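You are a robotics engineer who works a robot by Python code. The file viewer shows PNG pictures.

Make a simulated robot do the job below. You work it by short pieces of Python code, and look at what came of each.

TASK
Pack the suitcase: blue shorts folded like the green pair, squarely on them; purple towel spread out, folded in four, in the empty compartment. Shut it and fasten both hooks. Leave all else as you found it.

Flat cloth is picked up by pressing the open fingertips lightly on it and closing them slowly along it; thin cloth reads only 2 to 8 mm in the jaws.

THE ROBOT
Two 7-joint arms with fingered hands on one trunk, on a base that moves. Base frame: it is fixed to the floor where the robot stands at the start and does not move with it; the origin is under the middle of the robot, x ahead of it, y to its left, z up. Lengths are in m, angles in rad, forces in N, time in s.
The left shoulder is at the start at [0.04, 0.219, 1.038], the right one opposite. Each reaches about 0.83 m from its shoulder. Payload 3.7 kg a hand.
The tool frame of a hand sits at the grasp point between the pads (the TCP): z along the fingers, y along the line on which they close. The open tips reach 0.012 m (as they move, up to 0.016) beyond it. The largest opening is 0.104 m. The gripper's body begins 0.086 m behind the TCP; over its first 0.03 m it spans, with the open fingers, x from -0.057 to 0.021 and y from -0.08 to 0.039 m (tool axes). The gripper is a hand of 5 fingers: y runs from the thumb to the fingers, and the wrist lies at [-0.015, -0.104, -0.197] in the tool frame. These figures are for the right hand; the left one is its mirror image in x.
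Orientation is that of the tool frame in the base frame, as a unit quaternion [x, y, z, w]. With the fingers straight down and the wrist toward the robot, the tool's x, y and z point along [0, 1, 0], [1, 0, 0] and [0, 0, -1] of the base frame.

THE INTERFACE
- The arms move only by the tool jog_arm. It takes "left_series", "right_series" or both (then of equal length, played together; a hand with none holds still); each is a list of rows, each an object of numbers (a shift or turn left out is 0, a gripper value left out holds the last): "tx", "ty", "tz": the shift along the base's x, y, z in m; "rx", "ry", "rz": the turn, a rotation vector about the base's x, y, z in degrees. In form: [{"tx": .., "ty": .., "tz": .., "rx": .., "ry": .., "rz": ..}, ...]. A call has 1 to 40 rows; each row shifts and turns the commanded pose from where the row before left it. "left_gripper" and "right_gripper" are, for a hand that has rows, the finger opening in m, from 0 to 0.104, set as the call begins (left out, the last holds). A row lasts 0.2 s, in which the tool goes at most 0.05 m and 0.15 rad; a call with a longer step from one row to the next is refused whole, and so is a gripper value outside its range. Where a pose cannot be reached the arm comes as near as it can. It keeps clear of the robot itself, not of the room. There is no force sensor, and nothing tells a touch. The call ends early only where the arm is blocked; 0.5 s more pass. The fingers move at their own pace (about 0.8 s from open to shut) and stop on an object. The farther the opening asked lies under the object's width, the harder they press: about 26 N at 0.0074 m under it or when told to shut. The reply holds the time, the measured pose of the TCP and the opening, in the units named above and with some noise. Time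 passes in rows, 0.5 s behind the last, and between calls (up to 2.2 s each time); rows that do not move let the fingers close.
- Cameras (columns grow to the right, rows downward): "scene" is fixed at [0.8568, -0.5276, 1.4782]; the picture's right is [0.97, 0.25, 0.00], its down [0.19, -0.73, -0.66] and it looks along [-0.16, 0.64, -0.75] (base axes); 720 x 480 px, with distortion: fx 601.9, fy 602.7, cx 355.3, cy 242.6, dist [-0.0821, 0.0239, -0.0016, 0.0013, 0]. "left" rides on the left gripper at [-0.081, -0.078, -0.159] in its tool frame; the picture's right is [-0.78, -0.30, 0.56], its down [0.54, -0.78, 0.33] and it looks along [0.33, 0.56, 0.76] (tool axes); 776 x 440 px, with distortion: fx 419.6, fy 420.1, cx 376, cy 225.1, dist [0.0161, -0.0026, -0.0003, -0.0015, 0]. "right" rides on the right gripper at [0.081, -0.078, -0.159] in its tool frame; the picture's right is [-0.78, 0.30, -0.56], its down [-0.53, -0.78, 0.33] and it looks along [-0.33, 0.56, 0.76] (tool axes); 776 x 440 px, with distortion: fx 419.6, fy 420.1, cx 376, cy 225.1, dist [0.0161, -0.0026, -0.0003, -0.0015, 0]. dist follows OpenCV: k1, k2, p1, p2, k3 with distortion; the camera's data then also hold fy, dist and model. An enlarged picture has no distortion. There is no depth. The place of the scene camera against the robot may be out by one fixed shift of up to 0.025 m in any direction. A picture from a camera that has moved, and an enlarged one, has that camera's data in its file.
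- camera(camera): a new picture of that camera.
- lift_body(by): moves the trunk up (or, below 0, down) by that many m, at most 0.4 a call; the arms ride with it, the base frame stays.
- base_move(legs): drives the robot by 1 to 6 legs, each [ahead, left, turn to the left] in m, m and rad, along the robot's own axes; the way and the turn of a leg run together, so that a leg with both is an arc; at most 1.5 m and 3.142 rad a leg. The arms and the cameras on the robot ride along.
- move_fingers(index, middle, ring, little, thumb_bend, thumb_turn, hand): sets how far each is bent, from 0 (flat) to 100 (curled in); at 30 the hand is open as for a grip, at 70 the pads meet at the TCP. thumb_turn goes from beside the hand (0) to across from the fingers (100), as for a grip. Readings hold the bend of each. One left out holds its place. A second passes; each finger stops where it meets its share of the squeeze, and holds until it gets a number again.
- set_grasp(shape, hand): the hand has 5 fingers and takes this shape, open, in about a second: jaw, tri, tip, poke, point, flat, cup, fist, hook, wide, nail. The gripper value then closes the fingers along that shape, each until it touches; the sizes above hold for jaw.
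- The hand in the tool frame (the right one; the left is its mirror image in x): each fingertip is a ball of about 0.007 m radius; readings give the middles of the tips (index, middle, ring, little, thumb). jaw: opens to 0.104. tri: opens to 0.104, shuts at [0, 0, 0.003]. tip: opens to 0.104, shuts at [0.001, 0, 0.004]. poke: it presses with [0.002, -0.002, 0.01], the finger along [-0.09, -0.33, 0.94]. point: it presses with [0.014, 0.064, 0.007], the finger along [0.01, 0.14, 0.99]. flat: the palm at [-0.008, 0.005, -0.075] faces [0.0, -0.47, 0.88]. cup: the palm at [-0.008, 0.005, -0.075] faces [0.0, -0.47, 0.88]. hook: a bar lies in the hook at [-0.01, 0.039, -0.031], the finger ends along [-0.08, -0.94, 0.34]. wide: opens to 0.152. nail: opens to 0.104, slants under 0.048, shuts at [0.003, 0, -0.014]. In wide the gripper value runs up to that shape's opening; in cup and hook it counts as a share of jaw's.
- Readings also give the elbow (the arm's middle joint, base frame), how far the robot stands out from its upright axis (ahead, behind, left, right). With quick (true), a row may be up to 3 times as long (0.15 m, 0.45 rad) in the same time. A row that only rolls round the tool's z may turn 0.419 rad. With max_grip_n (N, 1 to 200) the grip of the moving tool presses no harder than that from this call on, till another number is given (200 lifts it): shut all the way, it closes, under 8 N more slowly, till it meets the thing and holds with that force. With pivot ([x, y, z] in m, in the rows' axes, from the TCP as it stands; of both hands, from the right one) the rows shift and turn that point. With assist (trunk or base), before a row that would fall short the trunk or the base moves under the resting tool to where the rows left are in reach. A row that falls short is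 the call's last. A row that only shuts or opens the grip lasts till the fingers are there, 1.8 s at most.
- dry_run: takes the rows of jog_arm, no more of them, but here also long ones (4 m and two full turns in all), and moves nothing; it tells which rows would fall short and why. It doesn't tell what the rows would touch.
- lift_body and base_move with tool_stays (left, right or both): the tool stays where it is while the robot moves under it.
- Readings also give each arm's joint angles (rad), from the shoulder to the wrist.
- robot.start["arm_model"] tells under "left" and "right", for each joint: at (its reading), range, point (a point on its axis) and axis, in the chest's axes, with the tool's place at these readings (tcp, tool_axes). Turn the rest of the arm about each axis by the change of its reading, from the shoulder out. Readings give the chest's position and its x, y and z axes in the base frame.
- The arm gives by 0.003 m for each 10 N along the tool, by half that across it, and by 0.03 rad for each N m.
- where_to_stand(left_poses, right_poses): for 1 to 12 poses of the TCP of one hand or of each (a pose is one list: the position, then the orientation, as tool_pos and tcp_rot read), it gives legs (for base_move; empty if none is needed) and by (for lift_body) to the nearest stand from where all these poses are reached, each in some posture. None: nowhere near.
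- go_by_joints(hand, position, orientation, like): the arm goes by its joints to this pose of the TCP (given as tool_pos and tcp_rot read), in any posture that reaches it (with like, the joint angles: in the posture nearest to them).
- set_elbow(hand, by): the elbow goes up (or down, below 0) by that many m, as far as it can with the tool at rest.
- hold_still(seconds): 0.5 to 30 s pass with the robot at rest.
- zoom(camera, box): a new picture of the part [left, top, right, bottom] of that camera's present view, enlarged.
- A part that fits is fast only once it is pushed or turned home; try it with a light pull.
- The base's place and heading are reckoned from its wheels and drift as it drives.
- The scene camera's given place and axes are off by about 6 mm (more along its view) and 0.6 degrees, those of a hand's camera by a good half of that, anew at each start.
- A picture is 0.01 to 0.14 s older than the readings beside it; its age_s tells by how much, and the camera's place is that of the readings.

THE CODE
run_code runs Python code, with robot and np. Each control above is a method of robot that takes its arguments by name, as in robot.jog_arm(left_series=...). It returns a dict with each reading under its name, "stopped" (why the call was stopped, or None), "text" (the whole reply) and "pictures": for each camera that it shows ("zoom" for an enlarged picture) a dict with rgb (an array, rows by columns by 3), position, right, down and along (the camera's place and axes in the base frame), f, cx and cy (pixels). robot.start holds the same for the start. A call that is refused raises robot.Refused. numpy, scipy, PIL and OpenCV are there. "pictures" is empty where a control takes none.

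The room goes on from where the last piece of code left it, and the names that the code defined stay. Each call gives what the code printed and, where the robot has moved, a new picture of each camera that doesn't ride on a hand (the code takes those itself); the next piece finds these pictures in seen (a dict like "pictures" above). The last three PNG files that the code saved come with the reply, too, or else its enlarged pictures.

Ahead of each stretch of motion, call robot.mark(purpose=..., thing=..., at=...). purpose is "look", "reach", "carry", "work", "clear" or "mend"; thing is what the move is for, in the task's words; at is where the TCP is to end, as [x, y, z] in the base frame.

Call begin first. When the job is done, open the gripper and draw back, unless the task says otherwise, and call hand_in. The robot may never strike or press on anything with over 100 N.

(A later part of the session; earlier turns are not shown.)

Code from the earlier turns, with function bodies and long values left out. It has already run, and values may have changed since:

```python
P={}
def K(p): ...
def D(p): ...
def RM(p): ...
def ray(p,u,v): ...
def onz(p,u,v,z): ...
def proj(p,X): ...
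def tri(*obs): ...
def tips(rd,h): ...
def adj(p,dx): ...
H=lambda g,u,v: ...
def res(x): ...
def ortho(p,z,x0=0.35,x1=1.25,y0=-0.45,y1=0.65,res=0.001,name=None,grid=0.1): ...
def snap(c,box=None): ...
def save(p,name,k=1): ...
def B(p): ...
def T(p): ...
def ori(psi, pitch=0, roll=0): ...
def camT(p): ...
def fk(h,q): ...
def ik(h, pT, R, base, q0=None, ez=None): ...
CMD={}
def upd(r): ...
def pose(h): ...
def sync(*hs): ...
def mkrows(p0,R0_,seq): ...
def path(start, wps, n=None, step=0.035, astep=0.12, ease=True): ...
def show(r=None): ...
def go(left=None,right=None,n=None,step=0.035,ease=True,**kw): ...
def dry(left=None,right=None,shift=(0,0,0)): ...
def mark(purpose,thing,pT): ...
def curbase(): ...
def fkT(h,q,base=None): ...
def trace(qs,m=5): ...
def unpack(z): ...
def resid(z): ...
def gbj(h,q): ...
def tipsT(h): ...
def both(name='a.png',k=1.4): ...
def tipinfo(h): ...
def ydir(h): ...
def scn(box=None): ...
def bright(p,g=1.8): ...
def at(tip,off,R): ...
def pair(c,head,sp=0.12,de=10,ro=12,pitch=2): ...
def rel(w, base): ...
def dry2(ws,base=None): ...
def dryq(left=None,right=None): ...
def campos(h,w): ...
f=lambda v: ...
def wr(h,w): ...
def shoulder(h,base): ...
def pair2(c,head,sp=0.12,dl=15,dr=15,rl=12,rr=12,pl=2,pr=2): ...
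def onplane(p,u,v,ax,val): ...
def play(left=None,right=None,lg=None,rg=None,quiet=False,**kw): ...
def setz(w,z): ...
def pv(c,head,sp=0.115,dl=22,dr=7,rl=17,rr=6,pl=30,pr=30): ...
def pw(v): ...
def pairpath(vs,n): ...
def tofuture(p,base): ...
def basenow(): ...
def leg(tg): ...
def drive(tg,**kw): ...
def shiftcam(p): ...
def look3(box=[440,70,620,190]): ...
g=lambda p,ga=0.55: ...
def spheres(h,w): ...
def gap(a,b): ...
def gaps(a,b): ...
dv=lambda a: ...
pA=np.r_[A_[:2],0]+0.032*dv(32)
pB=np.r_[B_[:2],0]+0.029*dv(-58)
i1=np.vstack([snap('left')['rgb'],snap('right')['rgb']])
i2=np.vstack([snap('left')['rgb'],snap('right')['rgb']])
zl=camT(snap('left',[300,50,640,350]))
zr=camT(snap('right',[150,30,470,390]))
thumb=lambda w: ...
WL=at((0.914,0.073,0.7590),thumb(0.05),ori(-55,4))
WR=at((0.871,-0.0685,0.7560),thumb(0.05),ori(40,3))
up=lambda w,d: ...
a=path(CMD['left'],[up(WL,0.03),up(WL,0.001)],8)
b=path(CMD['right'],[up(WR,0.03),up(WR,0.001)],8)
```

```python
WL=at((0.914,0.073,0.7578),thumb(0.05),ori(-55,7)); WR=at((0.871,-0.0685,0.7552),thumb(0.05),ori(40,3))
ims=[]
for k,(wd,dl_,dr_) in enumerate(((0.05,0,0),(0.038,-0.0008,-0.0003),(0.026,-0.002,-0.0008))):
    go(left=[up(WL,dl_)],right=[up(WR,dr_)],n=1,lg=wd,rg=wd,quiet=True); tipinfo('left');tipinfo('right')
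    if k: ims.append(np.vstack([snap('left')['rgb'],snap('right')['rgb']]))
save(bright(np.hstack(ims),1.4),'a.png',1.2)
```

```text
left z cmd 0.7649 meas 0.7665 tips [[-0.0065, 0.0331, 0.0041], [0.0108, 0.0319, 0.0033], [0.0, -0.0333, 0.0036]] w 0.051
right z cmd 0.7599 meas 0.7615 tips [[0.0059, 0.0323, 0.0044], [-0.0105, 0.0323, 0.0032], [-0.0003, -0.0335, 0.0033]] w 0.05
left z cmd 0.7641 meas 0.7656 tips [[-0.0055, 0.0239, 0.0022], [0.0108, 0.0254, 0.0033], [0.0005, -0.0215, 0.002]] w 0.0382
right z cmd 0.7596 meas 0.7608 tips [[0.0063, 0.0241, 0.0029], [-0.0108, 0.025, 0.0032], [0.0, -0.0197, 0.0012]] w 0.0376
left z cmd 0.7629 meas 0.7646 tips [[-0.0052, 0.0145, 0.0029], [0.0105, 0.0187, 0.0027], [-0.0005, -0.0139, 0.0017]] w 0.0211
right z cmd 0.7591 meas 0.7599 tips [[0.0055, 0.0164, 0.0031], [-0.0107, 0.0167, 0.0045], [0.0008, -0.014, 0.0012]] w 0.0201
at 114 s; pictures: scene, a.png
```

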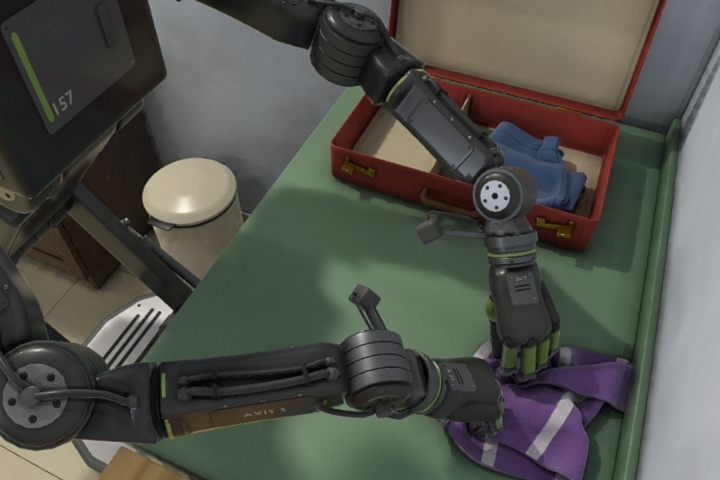

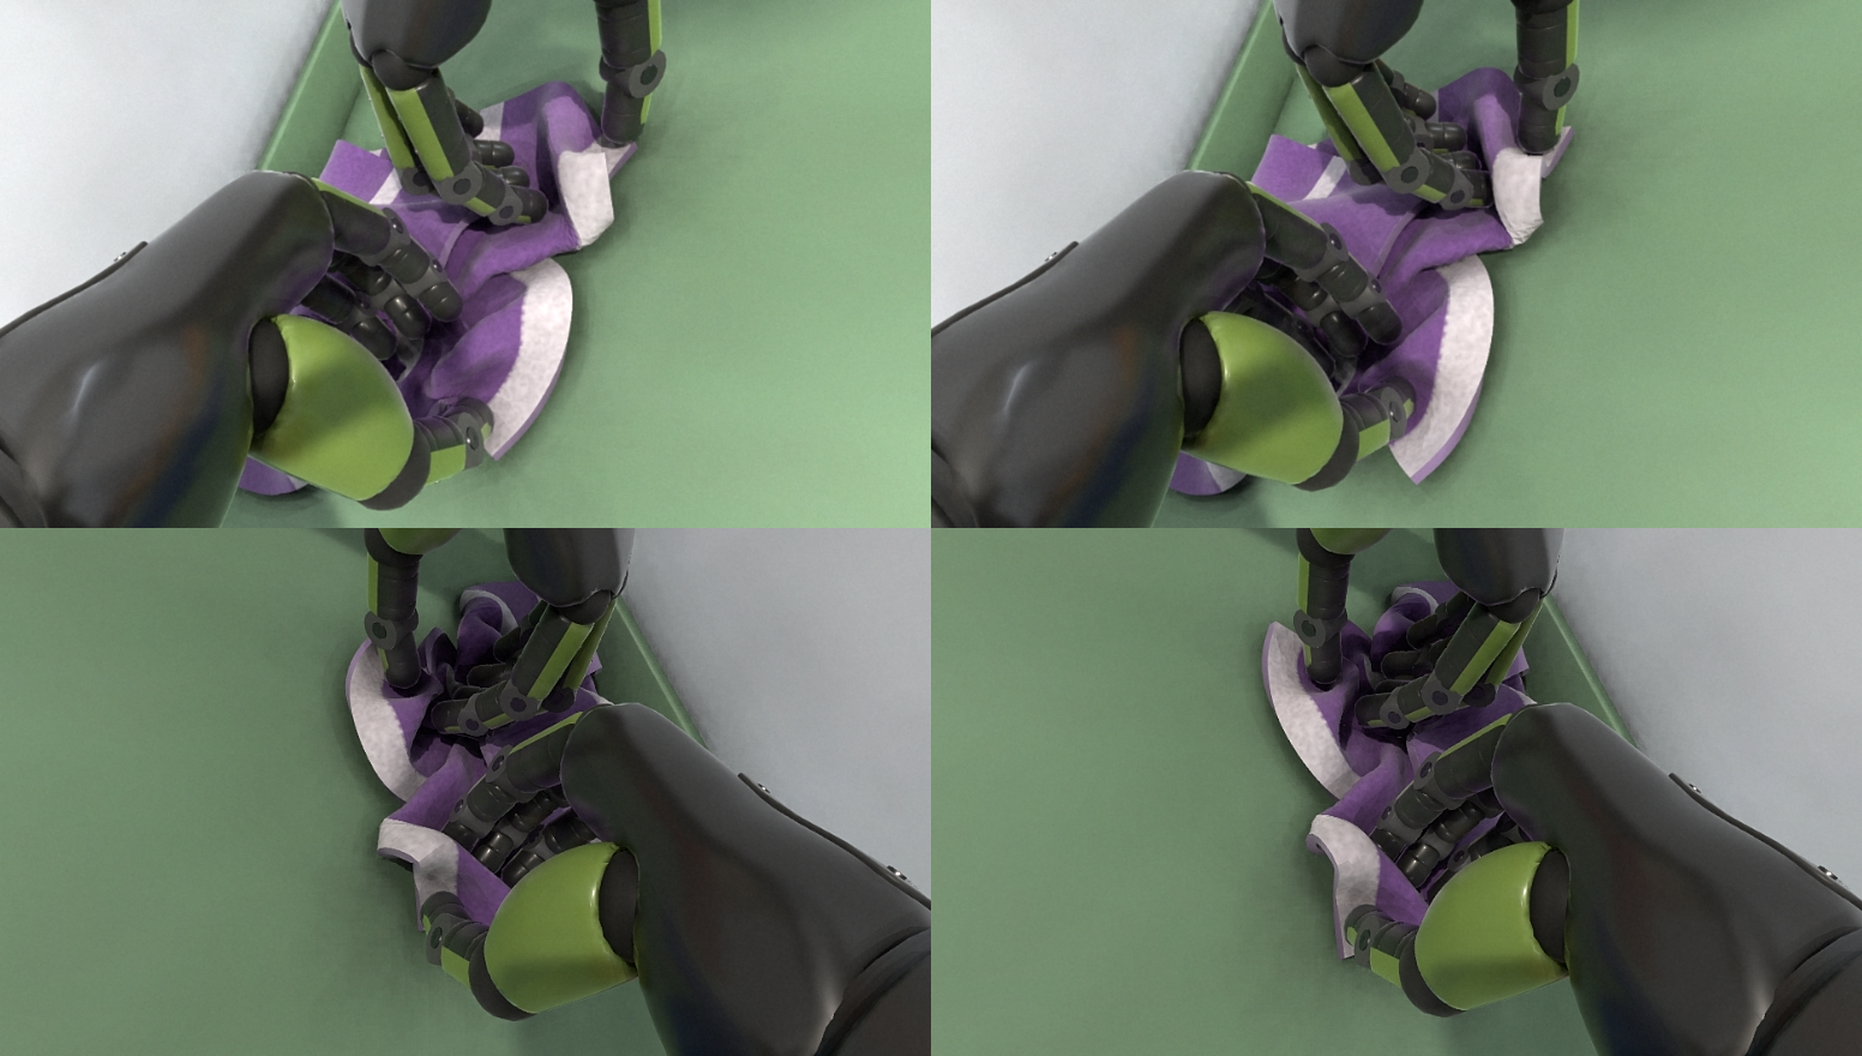

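```python
go(left=[up(WL,-0.004)],right=[up(WR,-0.0015)],n=1,lg=0,rg=0,quiet=True); tipinfo('left');tipinfo('right')
i1=np.vstack([snap('left',[200,150,560,440])['rgb'],snap('right',[250,150,610,440])['rgb']])
mark('work','purple towel, spread out',(0.85,0.02,1.12))
go(left=[(WL[0]+[-0.004,0.004,0.022],WL[1])],right=[(WR[0]+[0,-0.004,0.022],WR[1])],n=4,lg=0,rg=0,quiet=True); tipinfo('left');tipinfo('right')
i2=np.vstack([snap('left',[200,150,560,440])['rgb'],snap('right',[250,150,610,440])['rgb']]); save(bright(np.hstack([i1,i2]),1.7),'a.png',1.2)
```

```text
left z cmd 0.7609 meas 0.7638 tips [[-0.0051, 0.0108, 0.0021], [0.011, 0.0121, 0.0023], [-0.001, -0.0032, -0.0009]] w 0.0155
right z cmd 0.7584 meas 0.759 tips [[0.0054, 0.0116, 0.0026], [-0.0106, 0.012, 0.0031], [0.0008, -0.0047, 0.0]] w 0.0129
left z cmd 0.7869 meas 0.7873 tips [[-0.0109, 0.0102, 0.0044], [0.0109, 0.0057, 0.0018], [-0.0023, -0.0013, 0.0001]] w 0.0027
right z cmd 0.7819 meas 0.7826 tips [[0.0102, 0.0095, 0.0043], [-0.0107, 0.0098, 0.0046], [0.0037, -0.0057, 0.0014]] w 0.0031
at 117 s; pictures: scene, a.png
```

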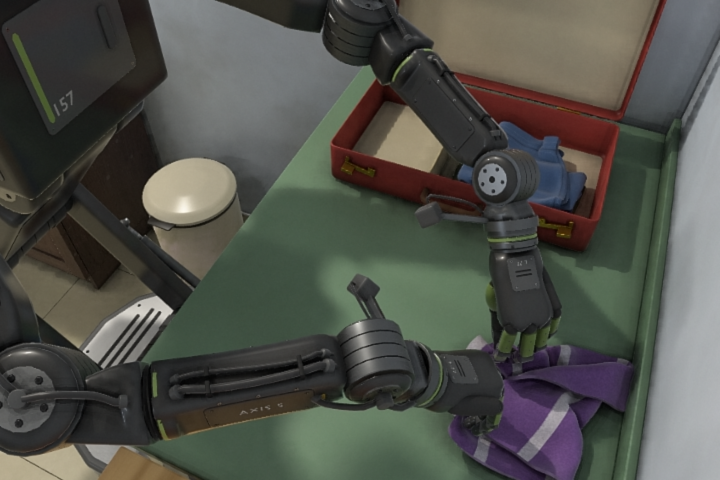

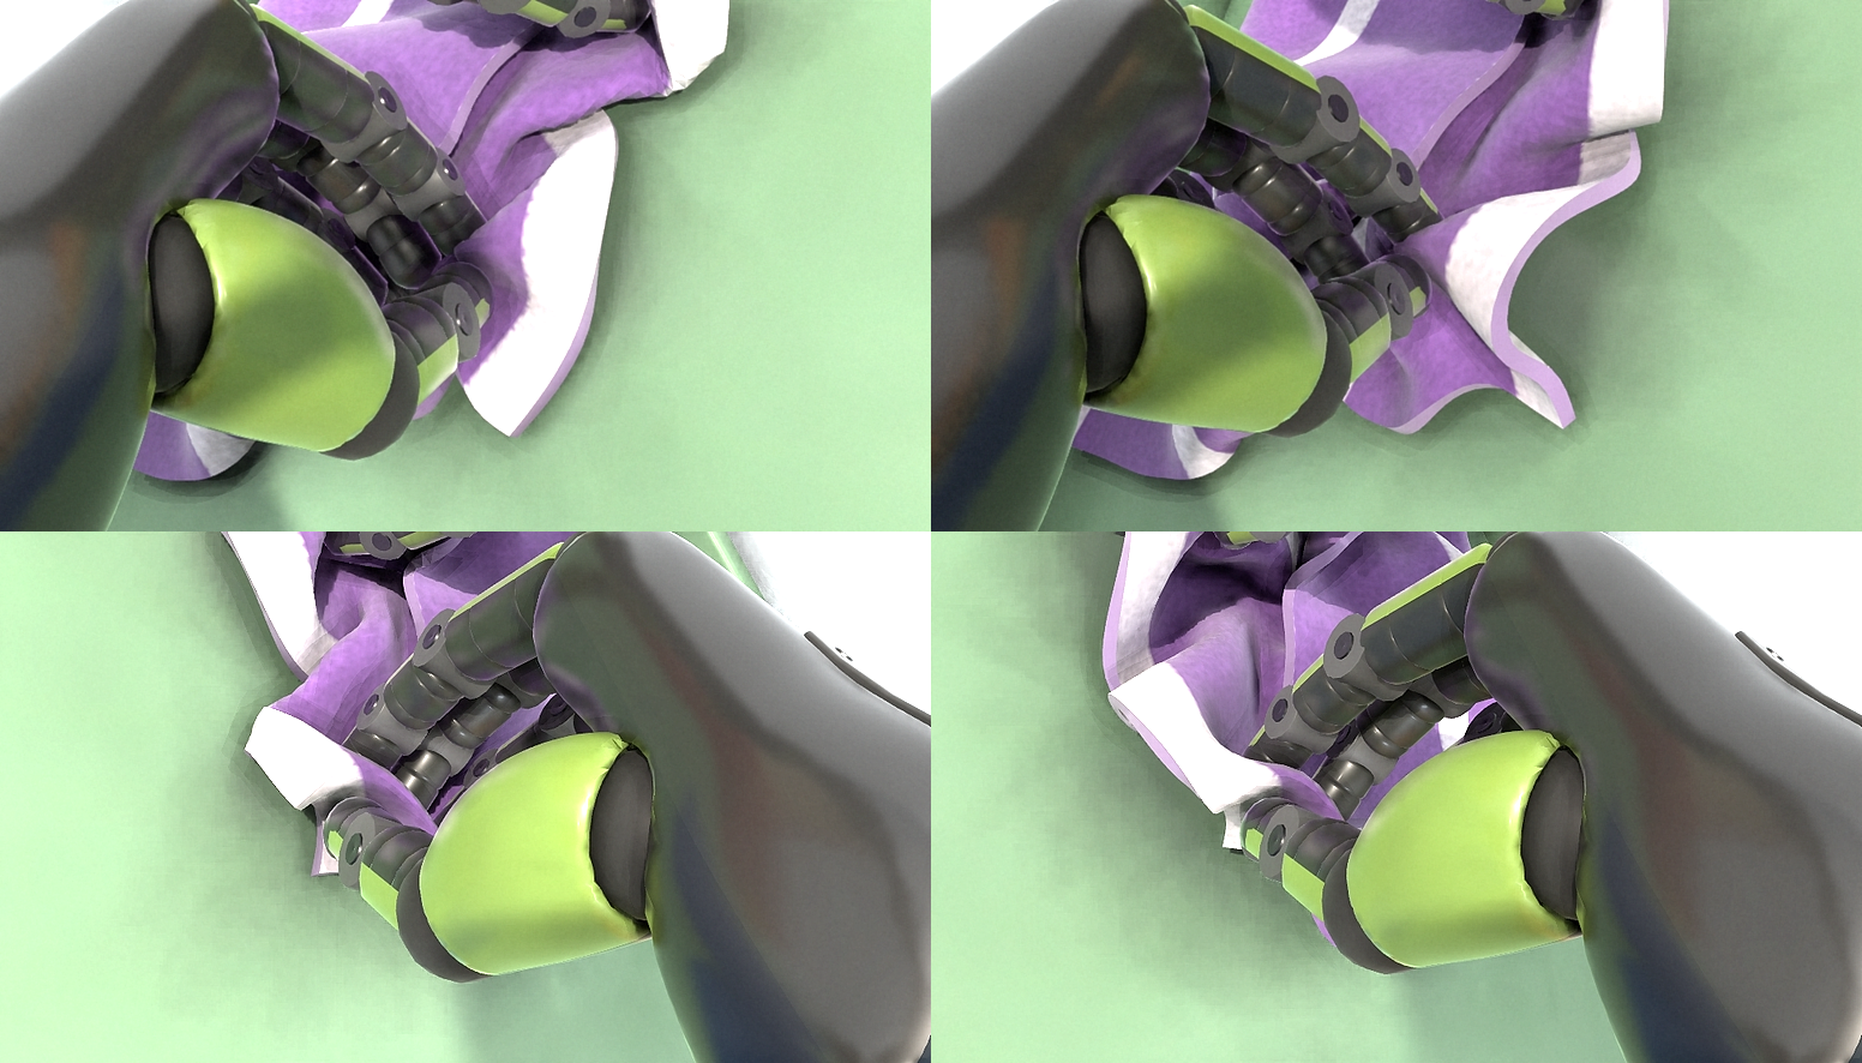

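```python
Lw=[((0.91,0.075,0.88),ori(-45,10)),((0.885,0.085,1.0),ori(-35,18))]
Rw=[((0.895,-0.06,0.88),ori(36,10)),((0.885,-0.055,1.0),ori(32,18))]
a=path(CMD['left'],Lw,11); b=path(CMD['right'],Rw,11); print(gaps(a,b)); r=dryq(a,b)
play(a,b,lg=0,rg=0); both(); save(bright(scn([340,160,700,480]),1.3),'b.png',2)
```

```text
[0.036, 0.044, 0.053, 0.061, 0.067, 0.072, 0.076, 0.079, 0.081, 0.082, 0.083]
['every row is in reach']
left T [0.8847 0.085  1.0006] err [-0.3  0.   0.6] aerr 0.6 w 0.001 elb [0.58 0.41 1.21] q [1.88, 0.581, -1.948, 1.599, 1.232, -0.503, 0.726]
right T [ 0.8837 -0.0555  1.0006] err [-1.3 -0.5  0.6] aerr 0.5 w 0.002 elb [ 0.56 -0.35  1.06] q [1.241, 0.62, -1.012, 1.632, 1.004, -1.016, 0.354]
t 119.7 base [0.2741, -0.003, -0.164] chest [0.2742, -0.0046, 1.134]
at 121 s; pictures: scene, a.png, b.png
```

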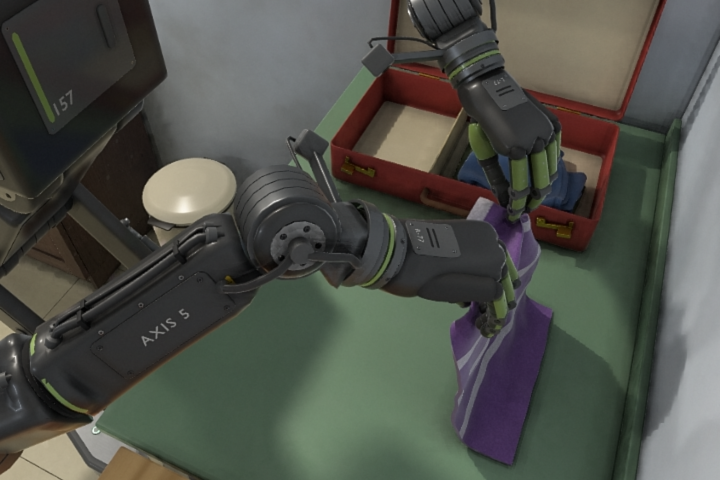

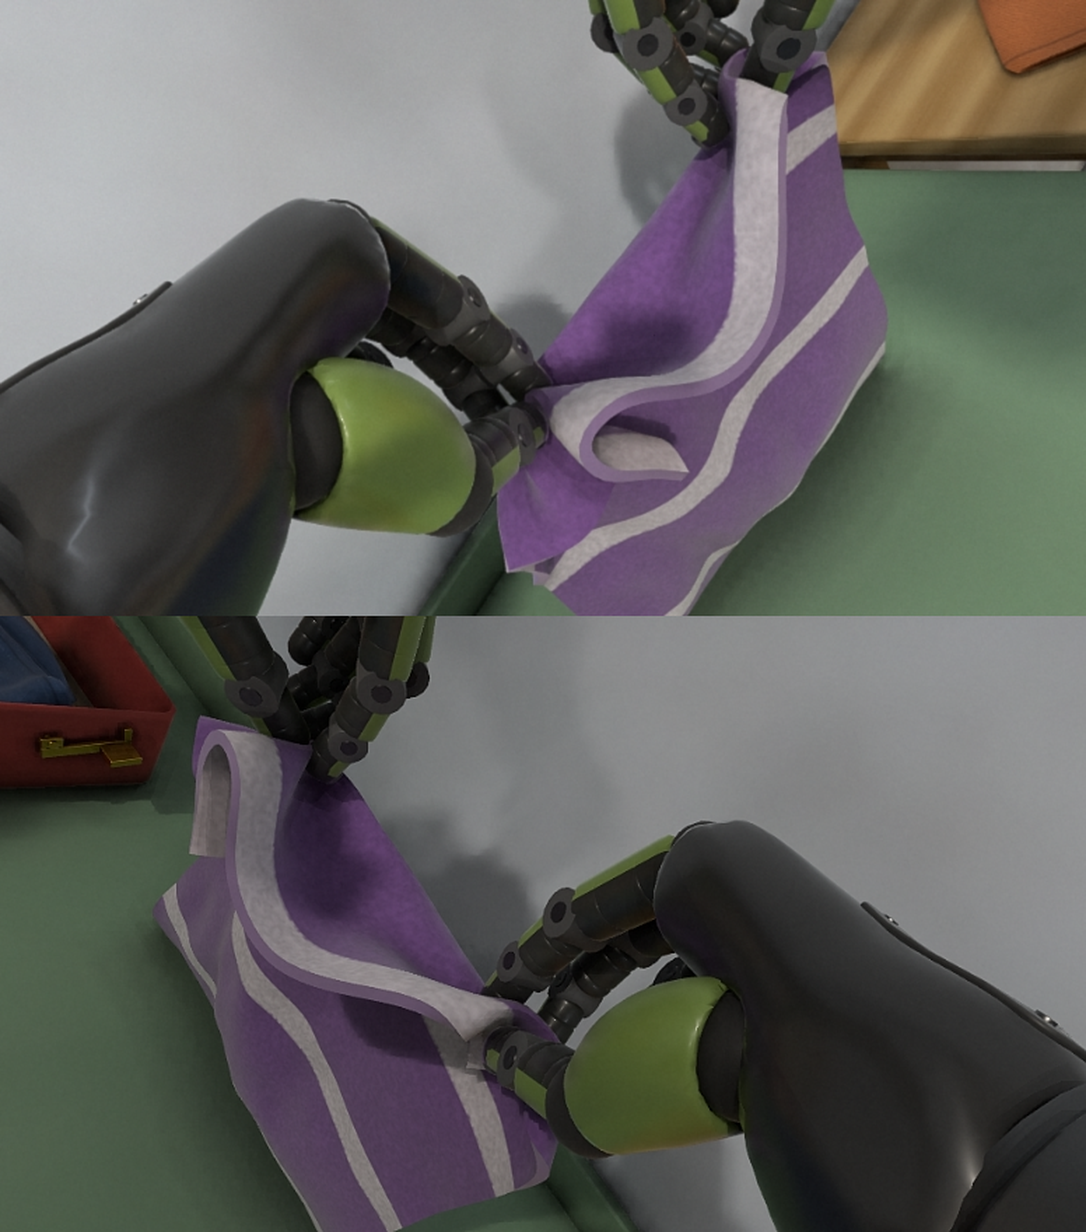

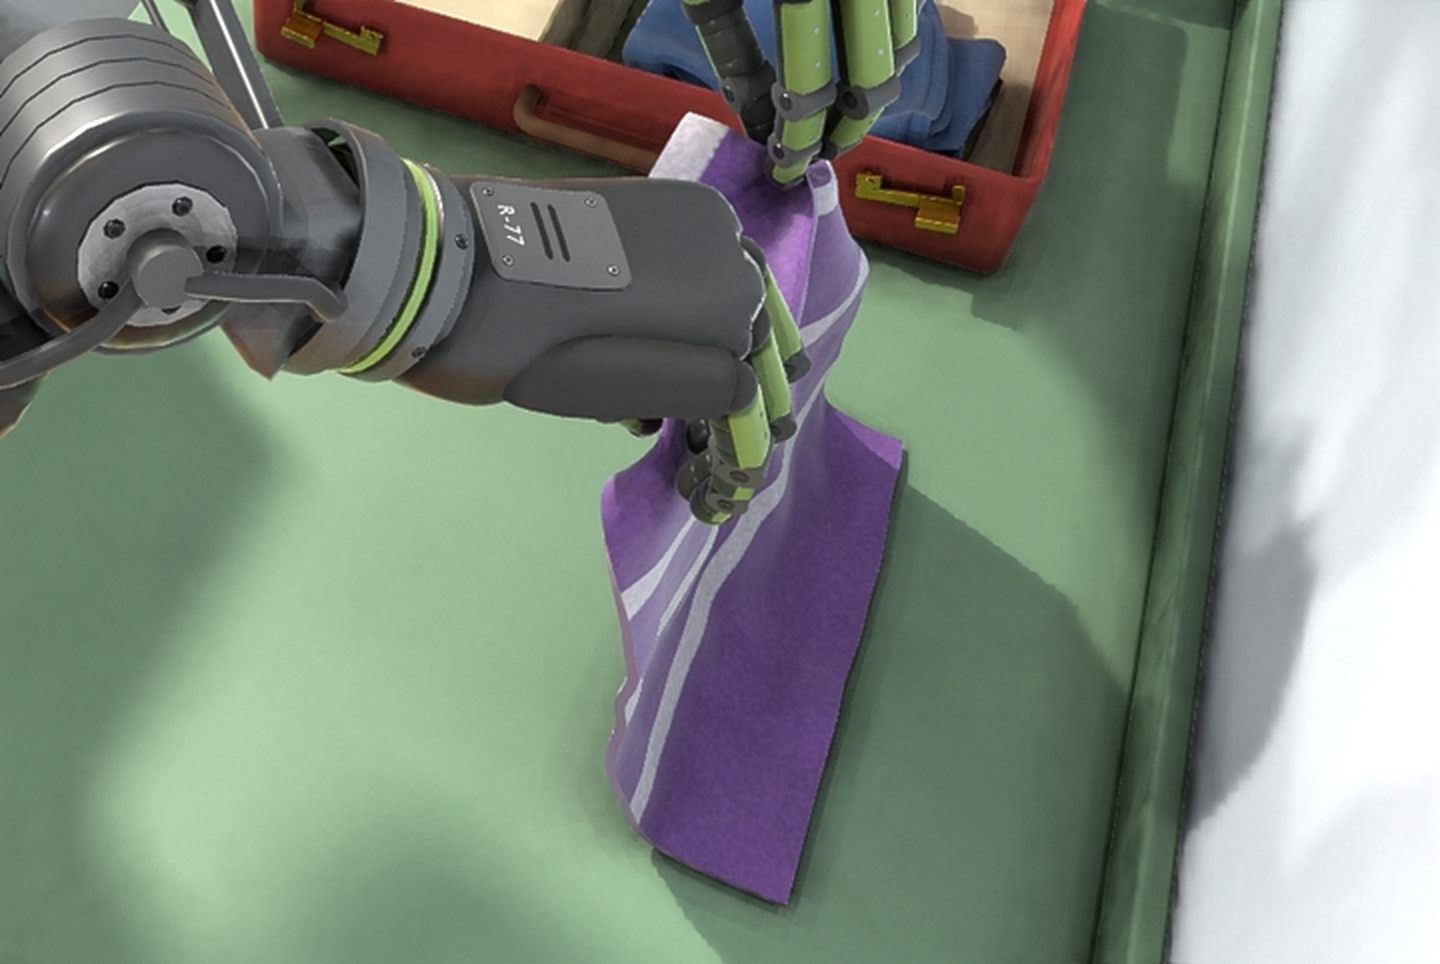

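```python
zs=scn([340,160,700,480]); c1=onz(zs,905/2,445/2,0.752); c2=onz(zs,787/2,903/2,0.752); print(c1,c2,np.linalg.norm(c1-c2),'stripe',onz(zs,637/2,820/2,0.755))
```

```text
[0.98782717 0.16611248 0.752     ] [ 0.9881496  -0.08054396  0.752     ] 0.24665664800375606 stripe [ 0.92156503 -0.07258471  0.755     ]
at 121 s; pictures: 268_zoom.png
```

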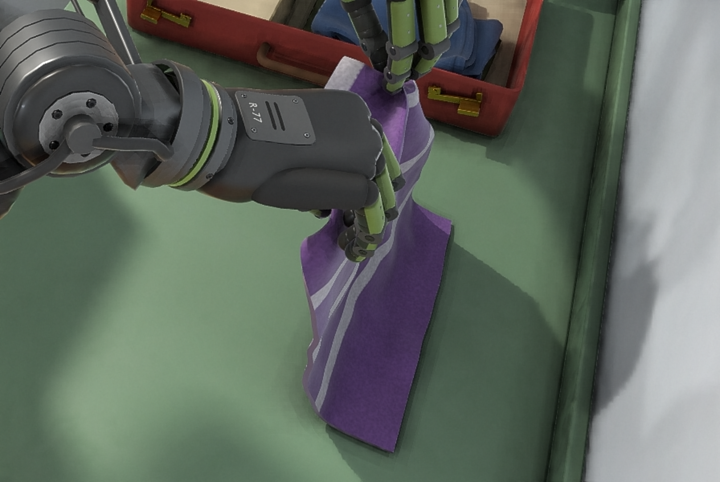

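```python
mark('work','purple towel, spread out',(0.66,0.03,0.80))
Lw=[((0.80,0.097,0.935),ori(-33,14)),((0.715,0.102,0.85),ori(-32,8)),((0.66,0.103,0.803),ori(-32,4))]
Rw=[((0.80,-0.046,0.935),ori(30,14)),((0.715,-0.043,0.85),ori(30,8)),((0.657,-0.043,0.80),ori(30,4))]
a=path(CMD['left'],Lw,14); b=path(CMD['right'],Rw,14); print(gaps(a,b)); r=dryq(a,b)
if 'every row' in r['text']:
    play(a,b,lg=0,rg=0); both()
```

```text
[0.083, 0.083, 0.083, 0.083, 0.081, 0.077, 0.074, 0.07, 0.067, 0.063, 0.06, 0.058, 0.055, 0.053]
['every row is in reach']
left T [0.6586 0.1031 0.8034] err [-1.4  0.1  0.4] aerr 0.5 w 0.0009 elb [0.56 0.45 1.1 ] q [1.45, 0.735, -1.998, 2.246, 0.41, -0.981, 1.393]
right T [ 0.656  -0.0443  0.8004] err [-1.  -1.3  0.4] aerr 0.3 w 0.0019 elb [ 0.47 -0.4   0.97] q [0.745, 0.792, -1.222, 2.258, 0.44, -1.196, 0.862]
t 124.7 base [0.2741, -0.003, -0.164] chest [0.2725, -0.0043, 1.1332]
at 125 s; pictures: scene, a.png
```

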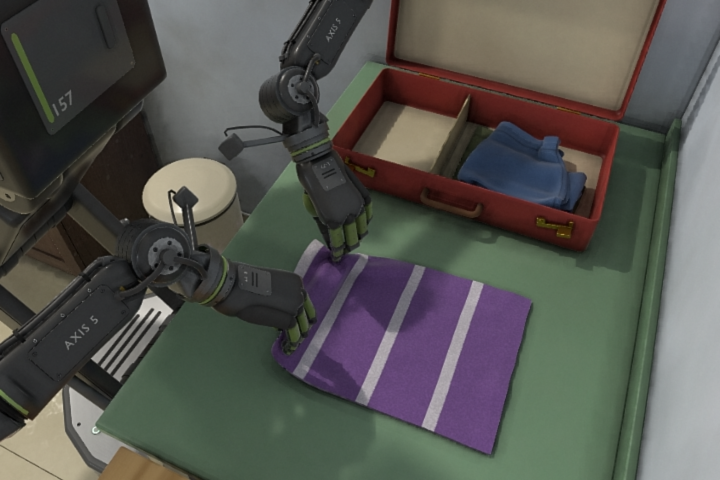

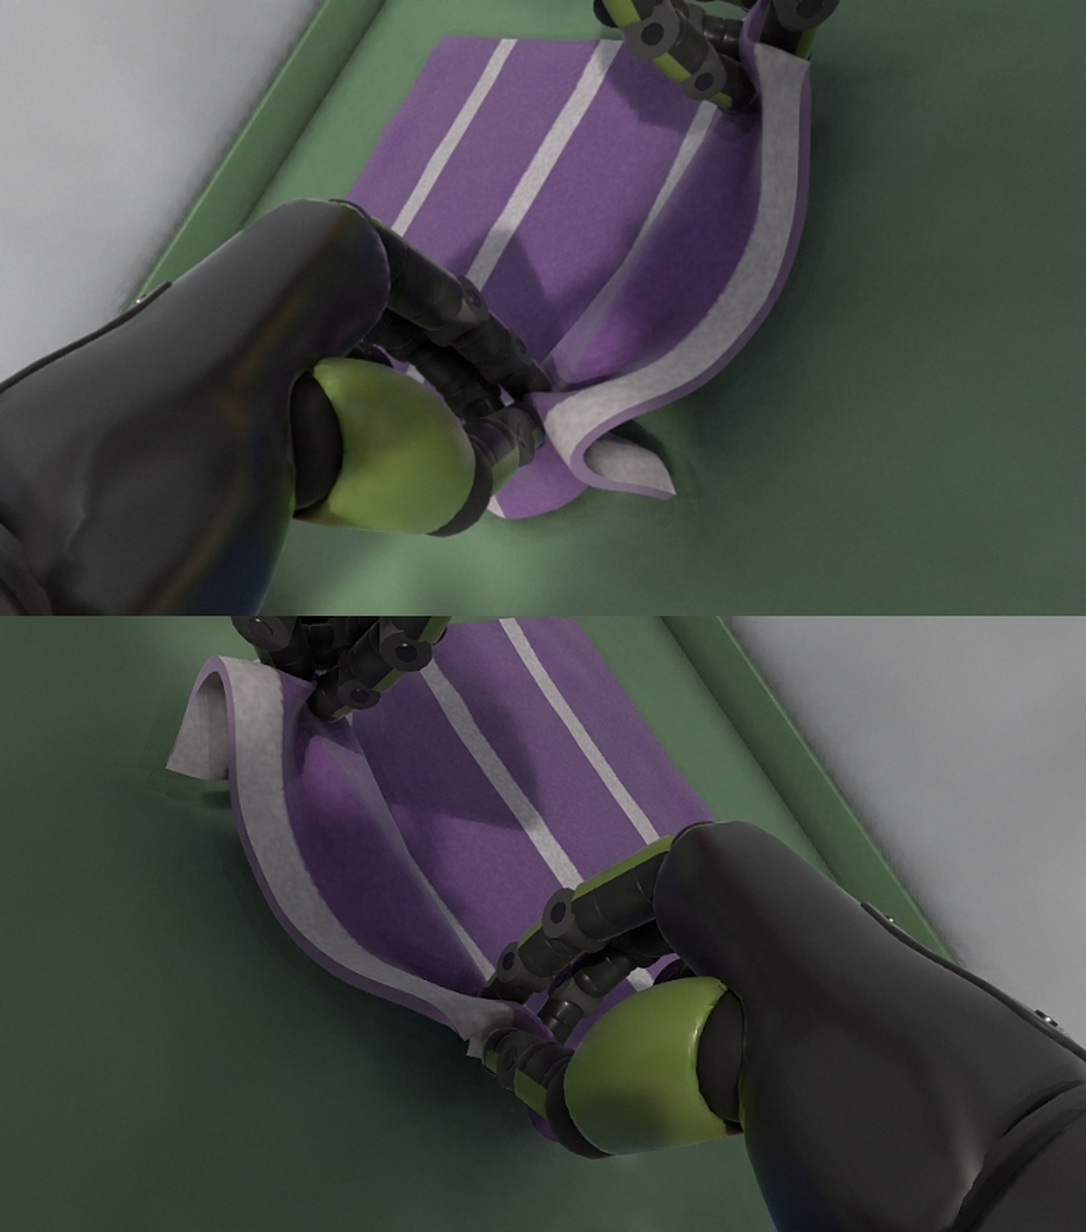

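```python
mark('clear','purple towel',(0.66,0.03,0.815))
go(left=[((0.657,0.108,0.808),ori(-32,4))],right=[((0.654,-0.048,0.805),ori(30,4))],n=3,lg=0.07,rg=0.07,quiet=True)
mark('reach','purple towel, middle line',(0.76,0.035,0.83))
w=pair2((0.745,0.035,0.845),0,0.17,12,12,5,5,2,2)
Lw=[((0.675,0.115,0.845),ori(-26,3)),w[0]]; Rw=[((0.672,-0.052,0.845),ori(25,3)),w[1]]
a=path(CMD['left'],Lw,6); b=path(CMD['right'],Rw,6); print(gaps(a,b))
play(a,b,lg=0.07,rg=0.07); both(); sc=scn([240,210,560,470]); save(ortho(sc,0.752,0.52,1.02,-0.15,0.25,0.0005,grid=0.05),'o.png')
```

```text
[0.058, 0.051, 0.042, 0.035, 0.028, 0.022]
left T [0.7444 0.1204 0.8449] err [-0.6  0.4 -0.1] aerr 0.4 w 0.0716 elb [0.56 0.45 1.12] q [1.539, 0.709, -1.874, 2.046, 0.691, -1.033, 1.478]
right T [ 0.7442 -0.0508  0.8452] err [-0.8 -0.8  0.2] aerr 0.3 w 0.0694 elb [ 0.51 -0.36  0.98] q [0.894, 0.661, -1.094, 2.037, 0.586, -1.351, 0.991]
t 127.6 base [0.2741, -0.003, -0.164] chest [0.2736, -0.0042, 1.1337]
at 128 s; pictures: scene, a.png, o.png
```

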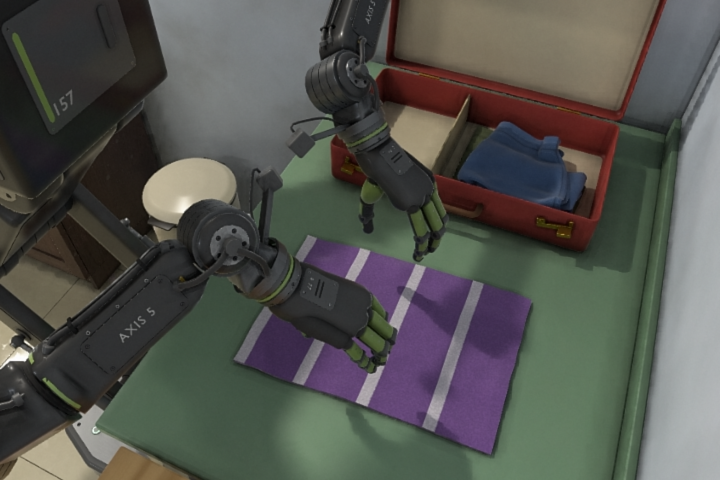

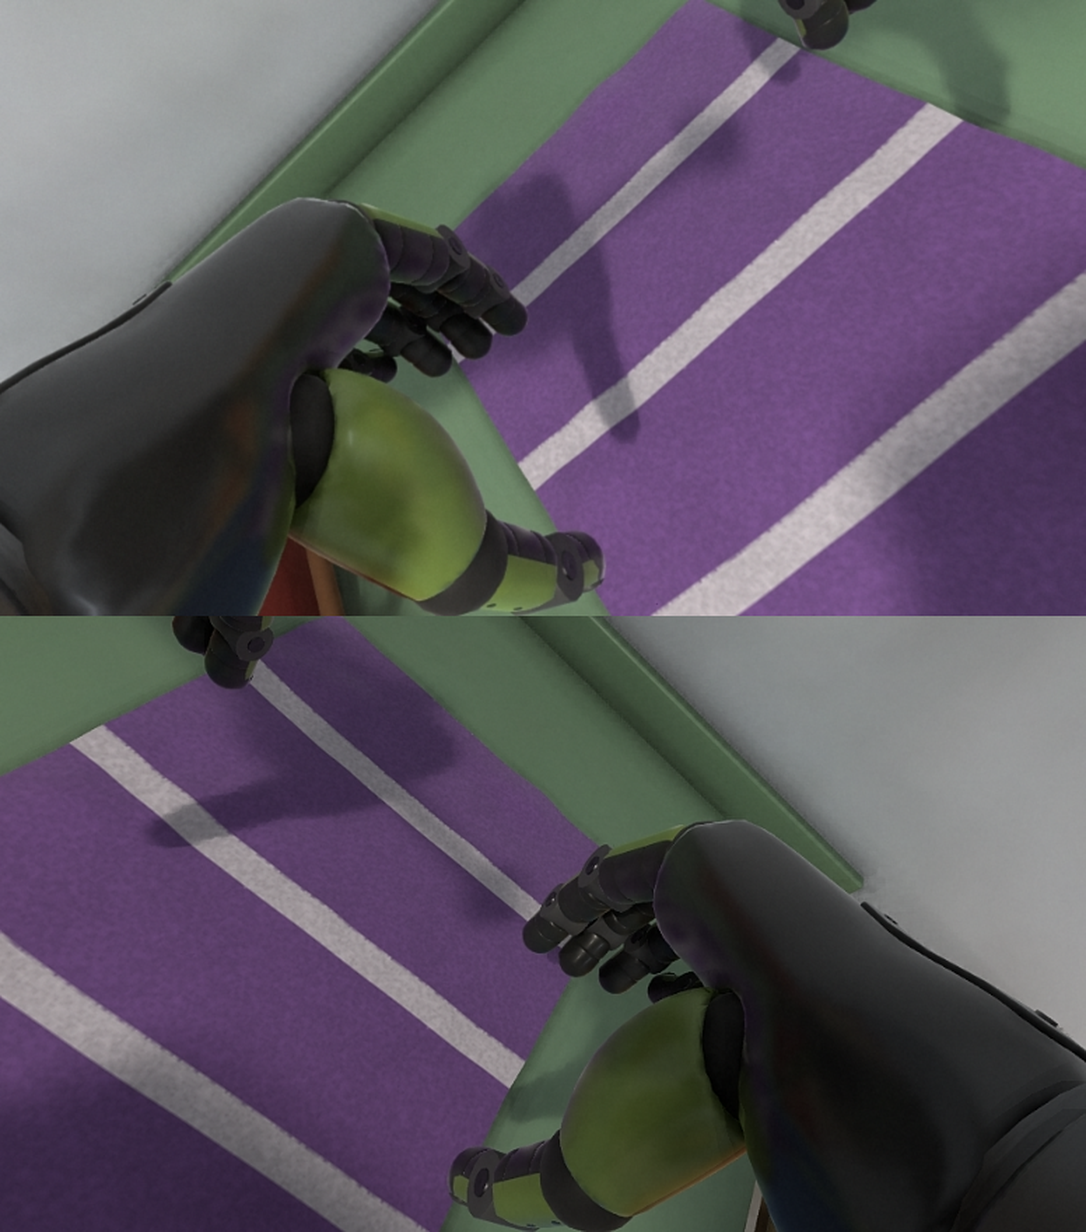

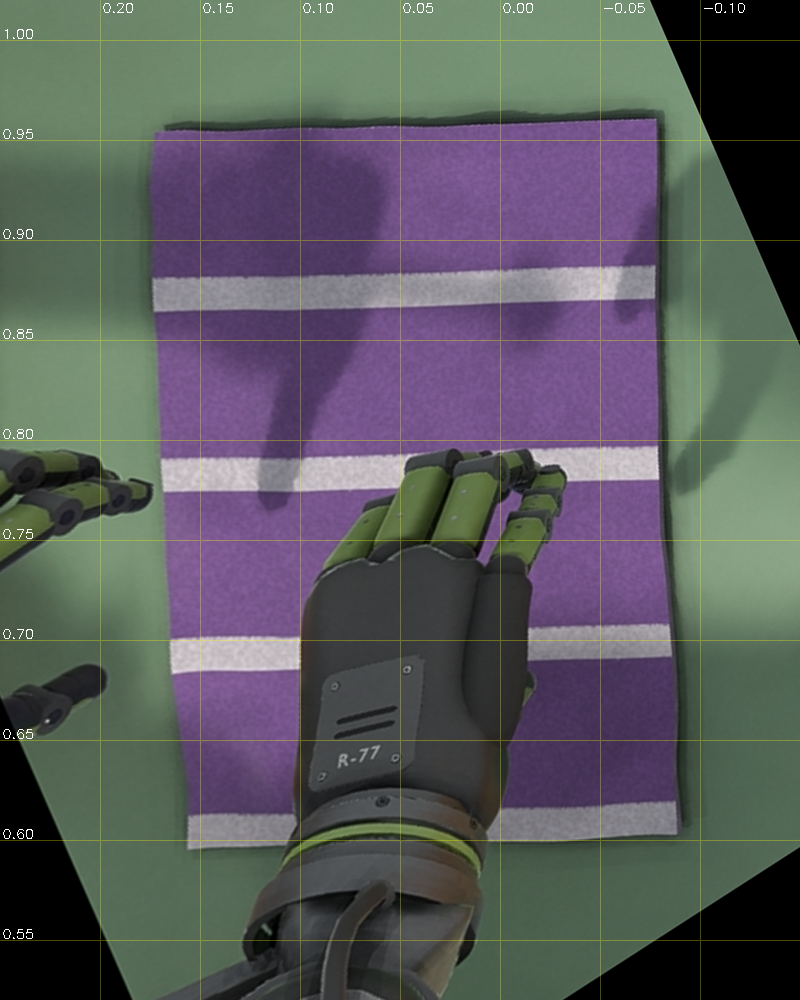

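```python
eL=onz(P['l'],536/1.4,488/1.4,0.752); eR=onz(P['r'],510/1.4,(1087-616)/1.4,0.749); print(eL,eR,onz(P['l'],962/1.4,120/1.4,0.752),onz(P['r'],70/1.4,(741-616)/1.4,0.749))
print('ends: left side',onz(P['l'],458/1.4,362/1.4,0.752),'right side',onz(P['r'],442/1.4,(1230-616)/1.4,0.749))
cen=(eL+eR)/2; hd=np.degrees(np.arctan2(eL[1]-eR[1],eL[0]-eR[0]))-90; print(cen,hd)
PK=dict(sp=0.176,dl=8,dr=8,rl=4,rr=4,pl=2,pr=2)
w=pair2((cen[0],cen[1],0.0),hd,**PK); WL=setz(w[0],0.7615); WR=setz(w[1],0.7590)
a=path(CMD['left'],[up(WL,0.035),up(WL,0.001)],7); b=path(CMD['right'],[up(WR,0.035),up(WR,0.001)],7); print(gaps(a,b))
mark('reach','purple towel, middle line',(cen[0],cen[1],0.761))
play(a,b,lg=0.06,rg=0.06,quiet=True); tipinfo('left');tipinfo('right'); print(tipsT('left').round(4),tipsT('right').round(4)); both()
```

```text
[0.77148288 0.16428936 0.752     ] [ 0.77674712 -0.08696983  0.749     ] [ 0.77788237 -0.085329    0.752     ] [0.77083428 0.15998575 0.749     ]
ends: left side [0.8645674  0.16902033 0.752     ] right side [ 0.70651527 -0.09235979  0.749     ]
[0.774115   0.03865977 0.7505    ] 1.2002544465124743
[0.02, 0.018, 0.014, 0.01, 0.009, 0.009, 0.009]
left z cmd 0.7625 meas 0.7648 tips [[-0.0062, 0.0376, 0.0036], [0.0112, 0.0378, 0.004], [0.0004, -0.0376, 0.0034]] w 0.0598
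right z cmd 0.76 meas 0.7612 tips [[0.0062, 0.0368, 0.0029], [-0.0111, 0.0371, 0.0035], [0.0003, -0.0377, 0.0027]] w 0.0598
[[0.8075 0.1154 0.7633]
 [0.8099 0.1326 0.7617]
 [0.8128 0.1489 0.7643]
 [0.8112 0.1634 0.7748]
 [0.7338 0.1314 0.7597]] [[ 0.8106 -0.038   0.7601]
 [ 0.8137 -0.0549  0.7584]
 [ 0.8168 -0.0711  0.7609]
 [ 0.817  -0.087   0.7709]
 [ 0.738  -0.0557  0.7571]]
at 129 s; pictures: scene, a.png
```

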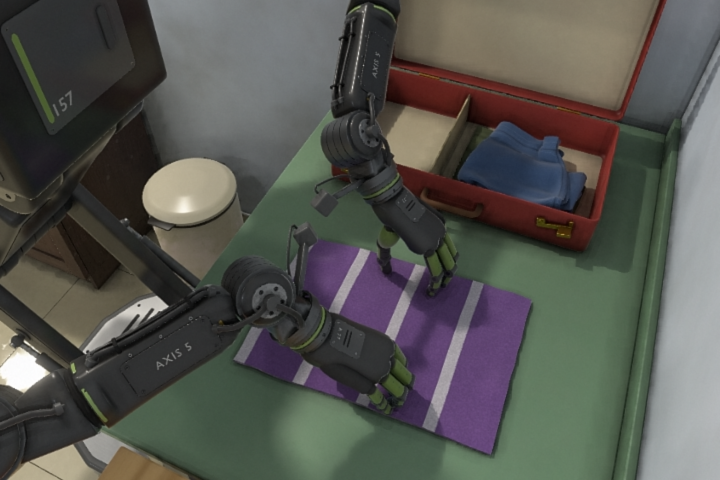

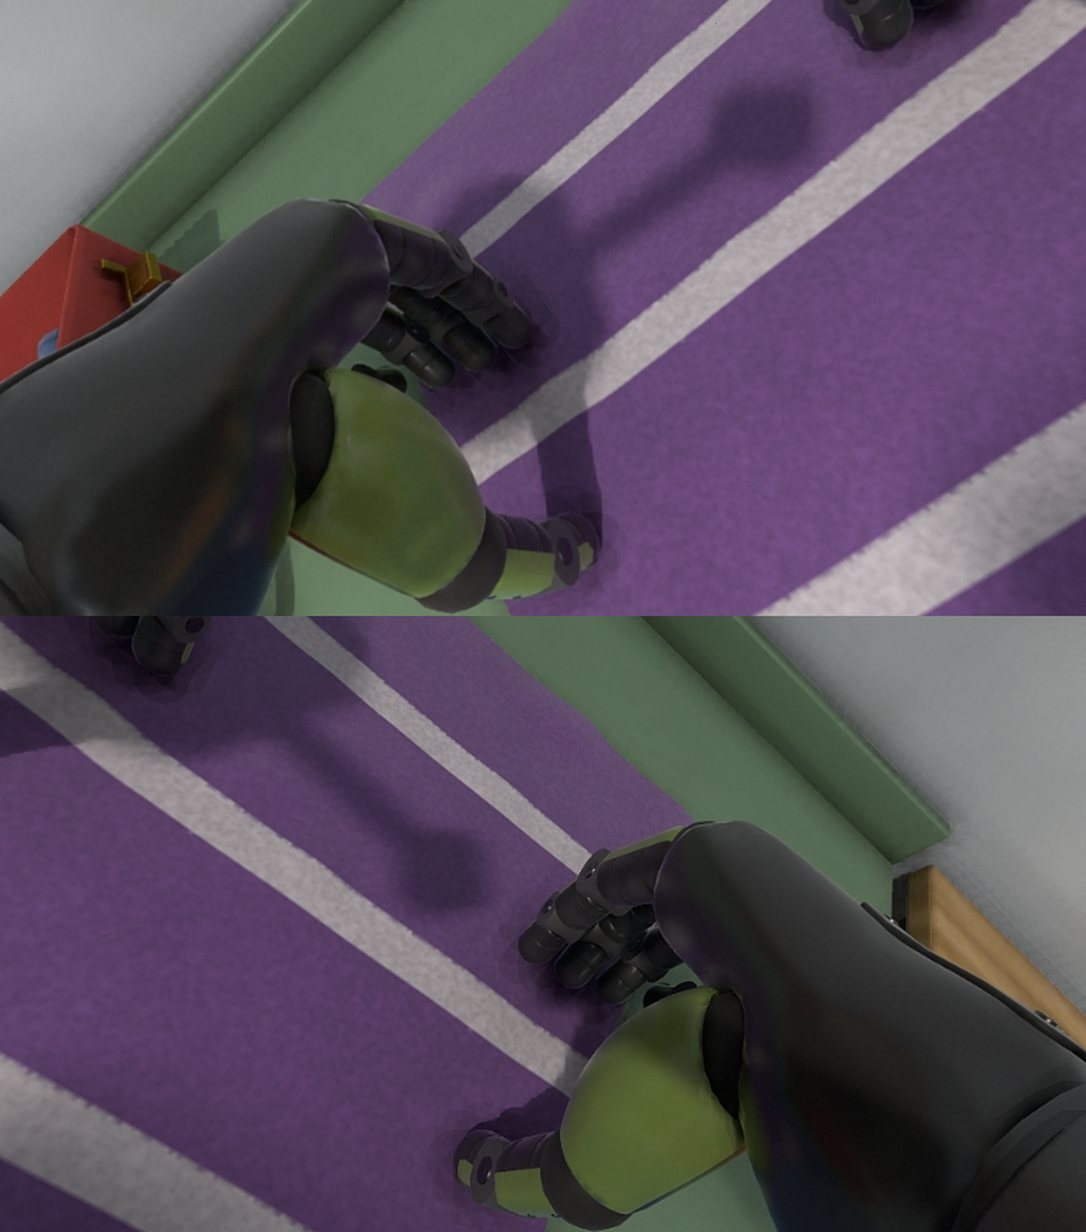

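```python
PK.update(pl=0.8,pr=0.8); w=pair2((cen[0],cen[1],0.0),hd,**PK); WL=setz(w[0],0.7615); WR=setz(w[1],0.7585)
mark('work','purple towel, first fold',(cen[0],cen[1],0.76))
ims=[]
for k,(wd,dz) in enumerate(((0.049,0),(0.038,-0.0003),(0.026,-0.0008),(0,-0.0012))):
    go(left=[up(WL,dz)],right=[up(WR,dz)],n=1,lg=wd,rg=wd,quiet=True); tipinfo('left');tipinfo('right')
    if k in(1,3): ims.append(np.vstack([snap('left')['rgb'],snap('right')['rgb']]))
save(bright(np.hstack(ims),1.4),'a.png',1.2)
```

```text
left z cmd 0.7615 meas 0.7638 tips [[-0.006, 0.0301, 0.0041], [0.0109, 0.0323, 0.0042], [-0.0001, -0.033, 0.0032]] w 0.0498
right z cmd 0.7585 meas 0.7602 tips [[0.0058, 0.0288, 0.005], [-0.0112, 0.0316, 0.0029], [0.0011, -0.0263, 0.0022]] w 0.0467
left z cmd 0.7612 meas 0.7634 tips [[-0.006, 0.0161, 0.0045], [0.0113, 0.0182, 0.004], [0.0002, -0.0166, 0.0014]] w 0.0223
right z cmd 0.7582 meas 0.7609 tips [[0.0063, 0.0263, 0.0042], [-0.0105, 0.0256, 0.0043], [0.0002, -0.0288, 0.0033]] w 0.0386
left z cmd 0.7607 meas 0.7633 tips [[-0.0058, 0.0203, 0.0043], [0.0116, 0.0197, 0.0041], [-0.0003, -0.0199, 0.0031]] w 0.0257
right z cmd 0.7577 meas 0.7587 tips [[0.005, 0.0116, 0.0014], [-0.0102, 0.0137, 0.002], [0.0009, -0.006, -0.0012]] w 0.0206
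left z cmd 0.7603 meas 0.7644 tips [[-0.0055, 0.0082, 0.0046], [0.0107, 0.0098, 0.0047], [0.0, -0.0138, 0.0043]] w 0.0015
right z cmd 0.7573 meas 0.759 tips [[0.0037, 0.0099, 0.0026], [-0.0113, 0.0087, 0.003], [0.0016, -0.0057, -0.0003]] w 0.0087
at 133 s; pictures: scene, a.png
```

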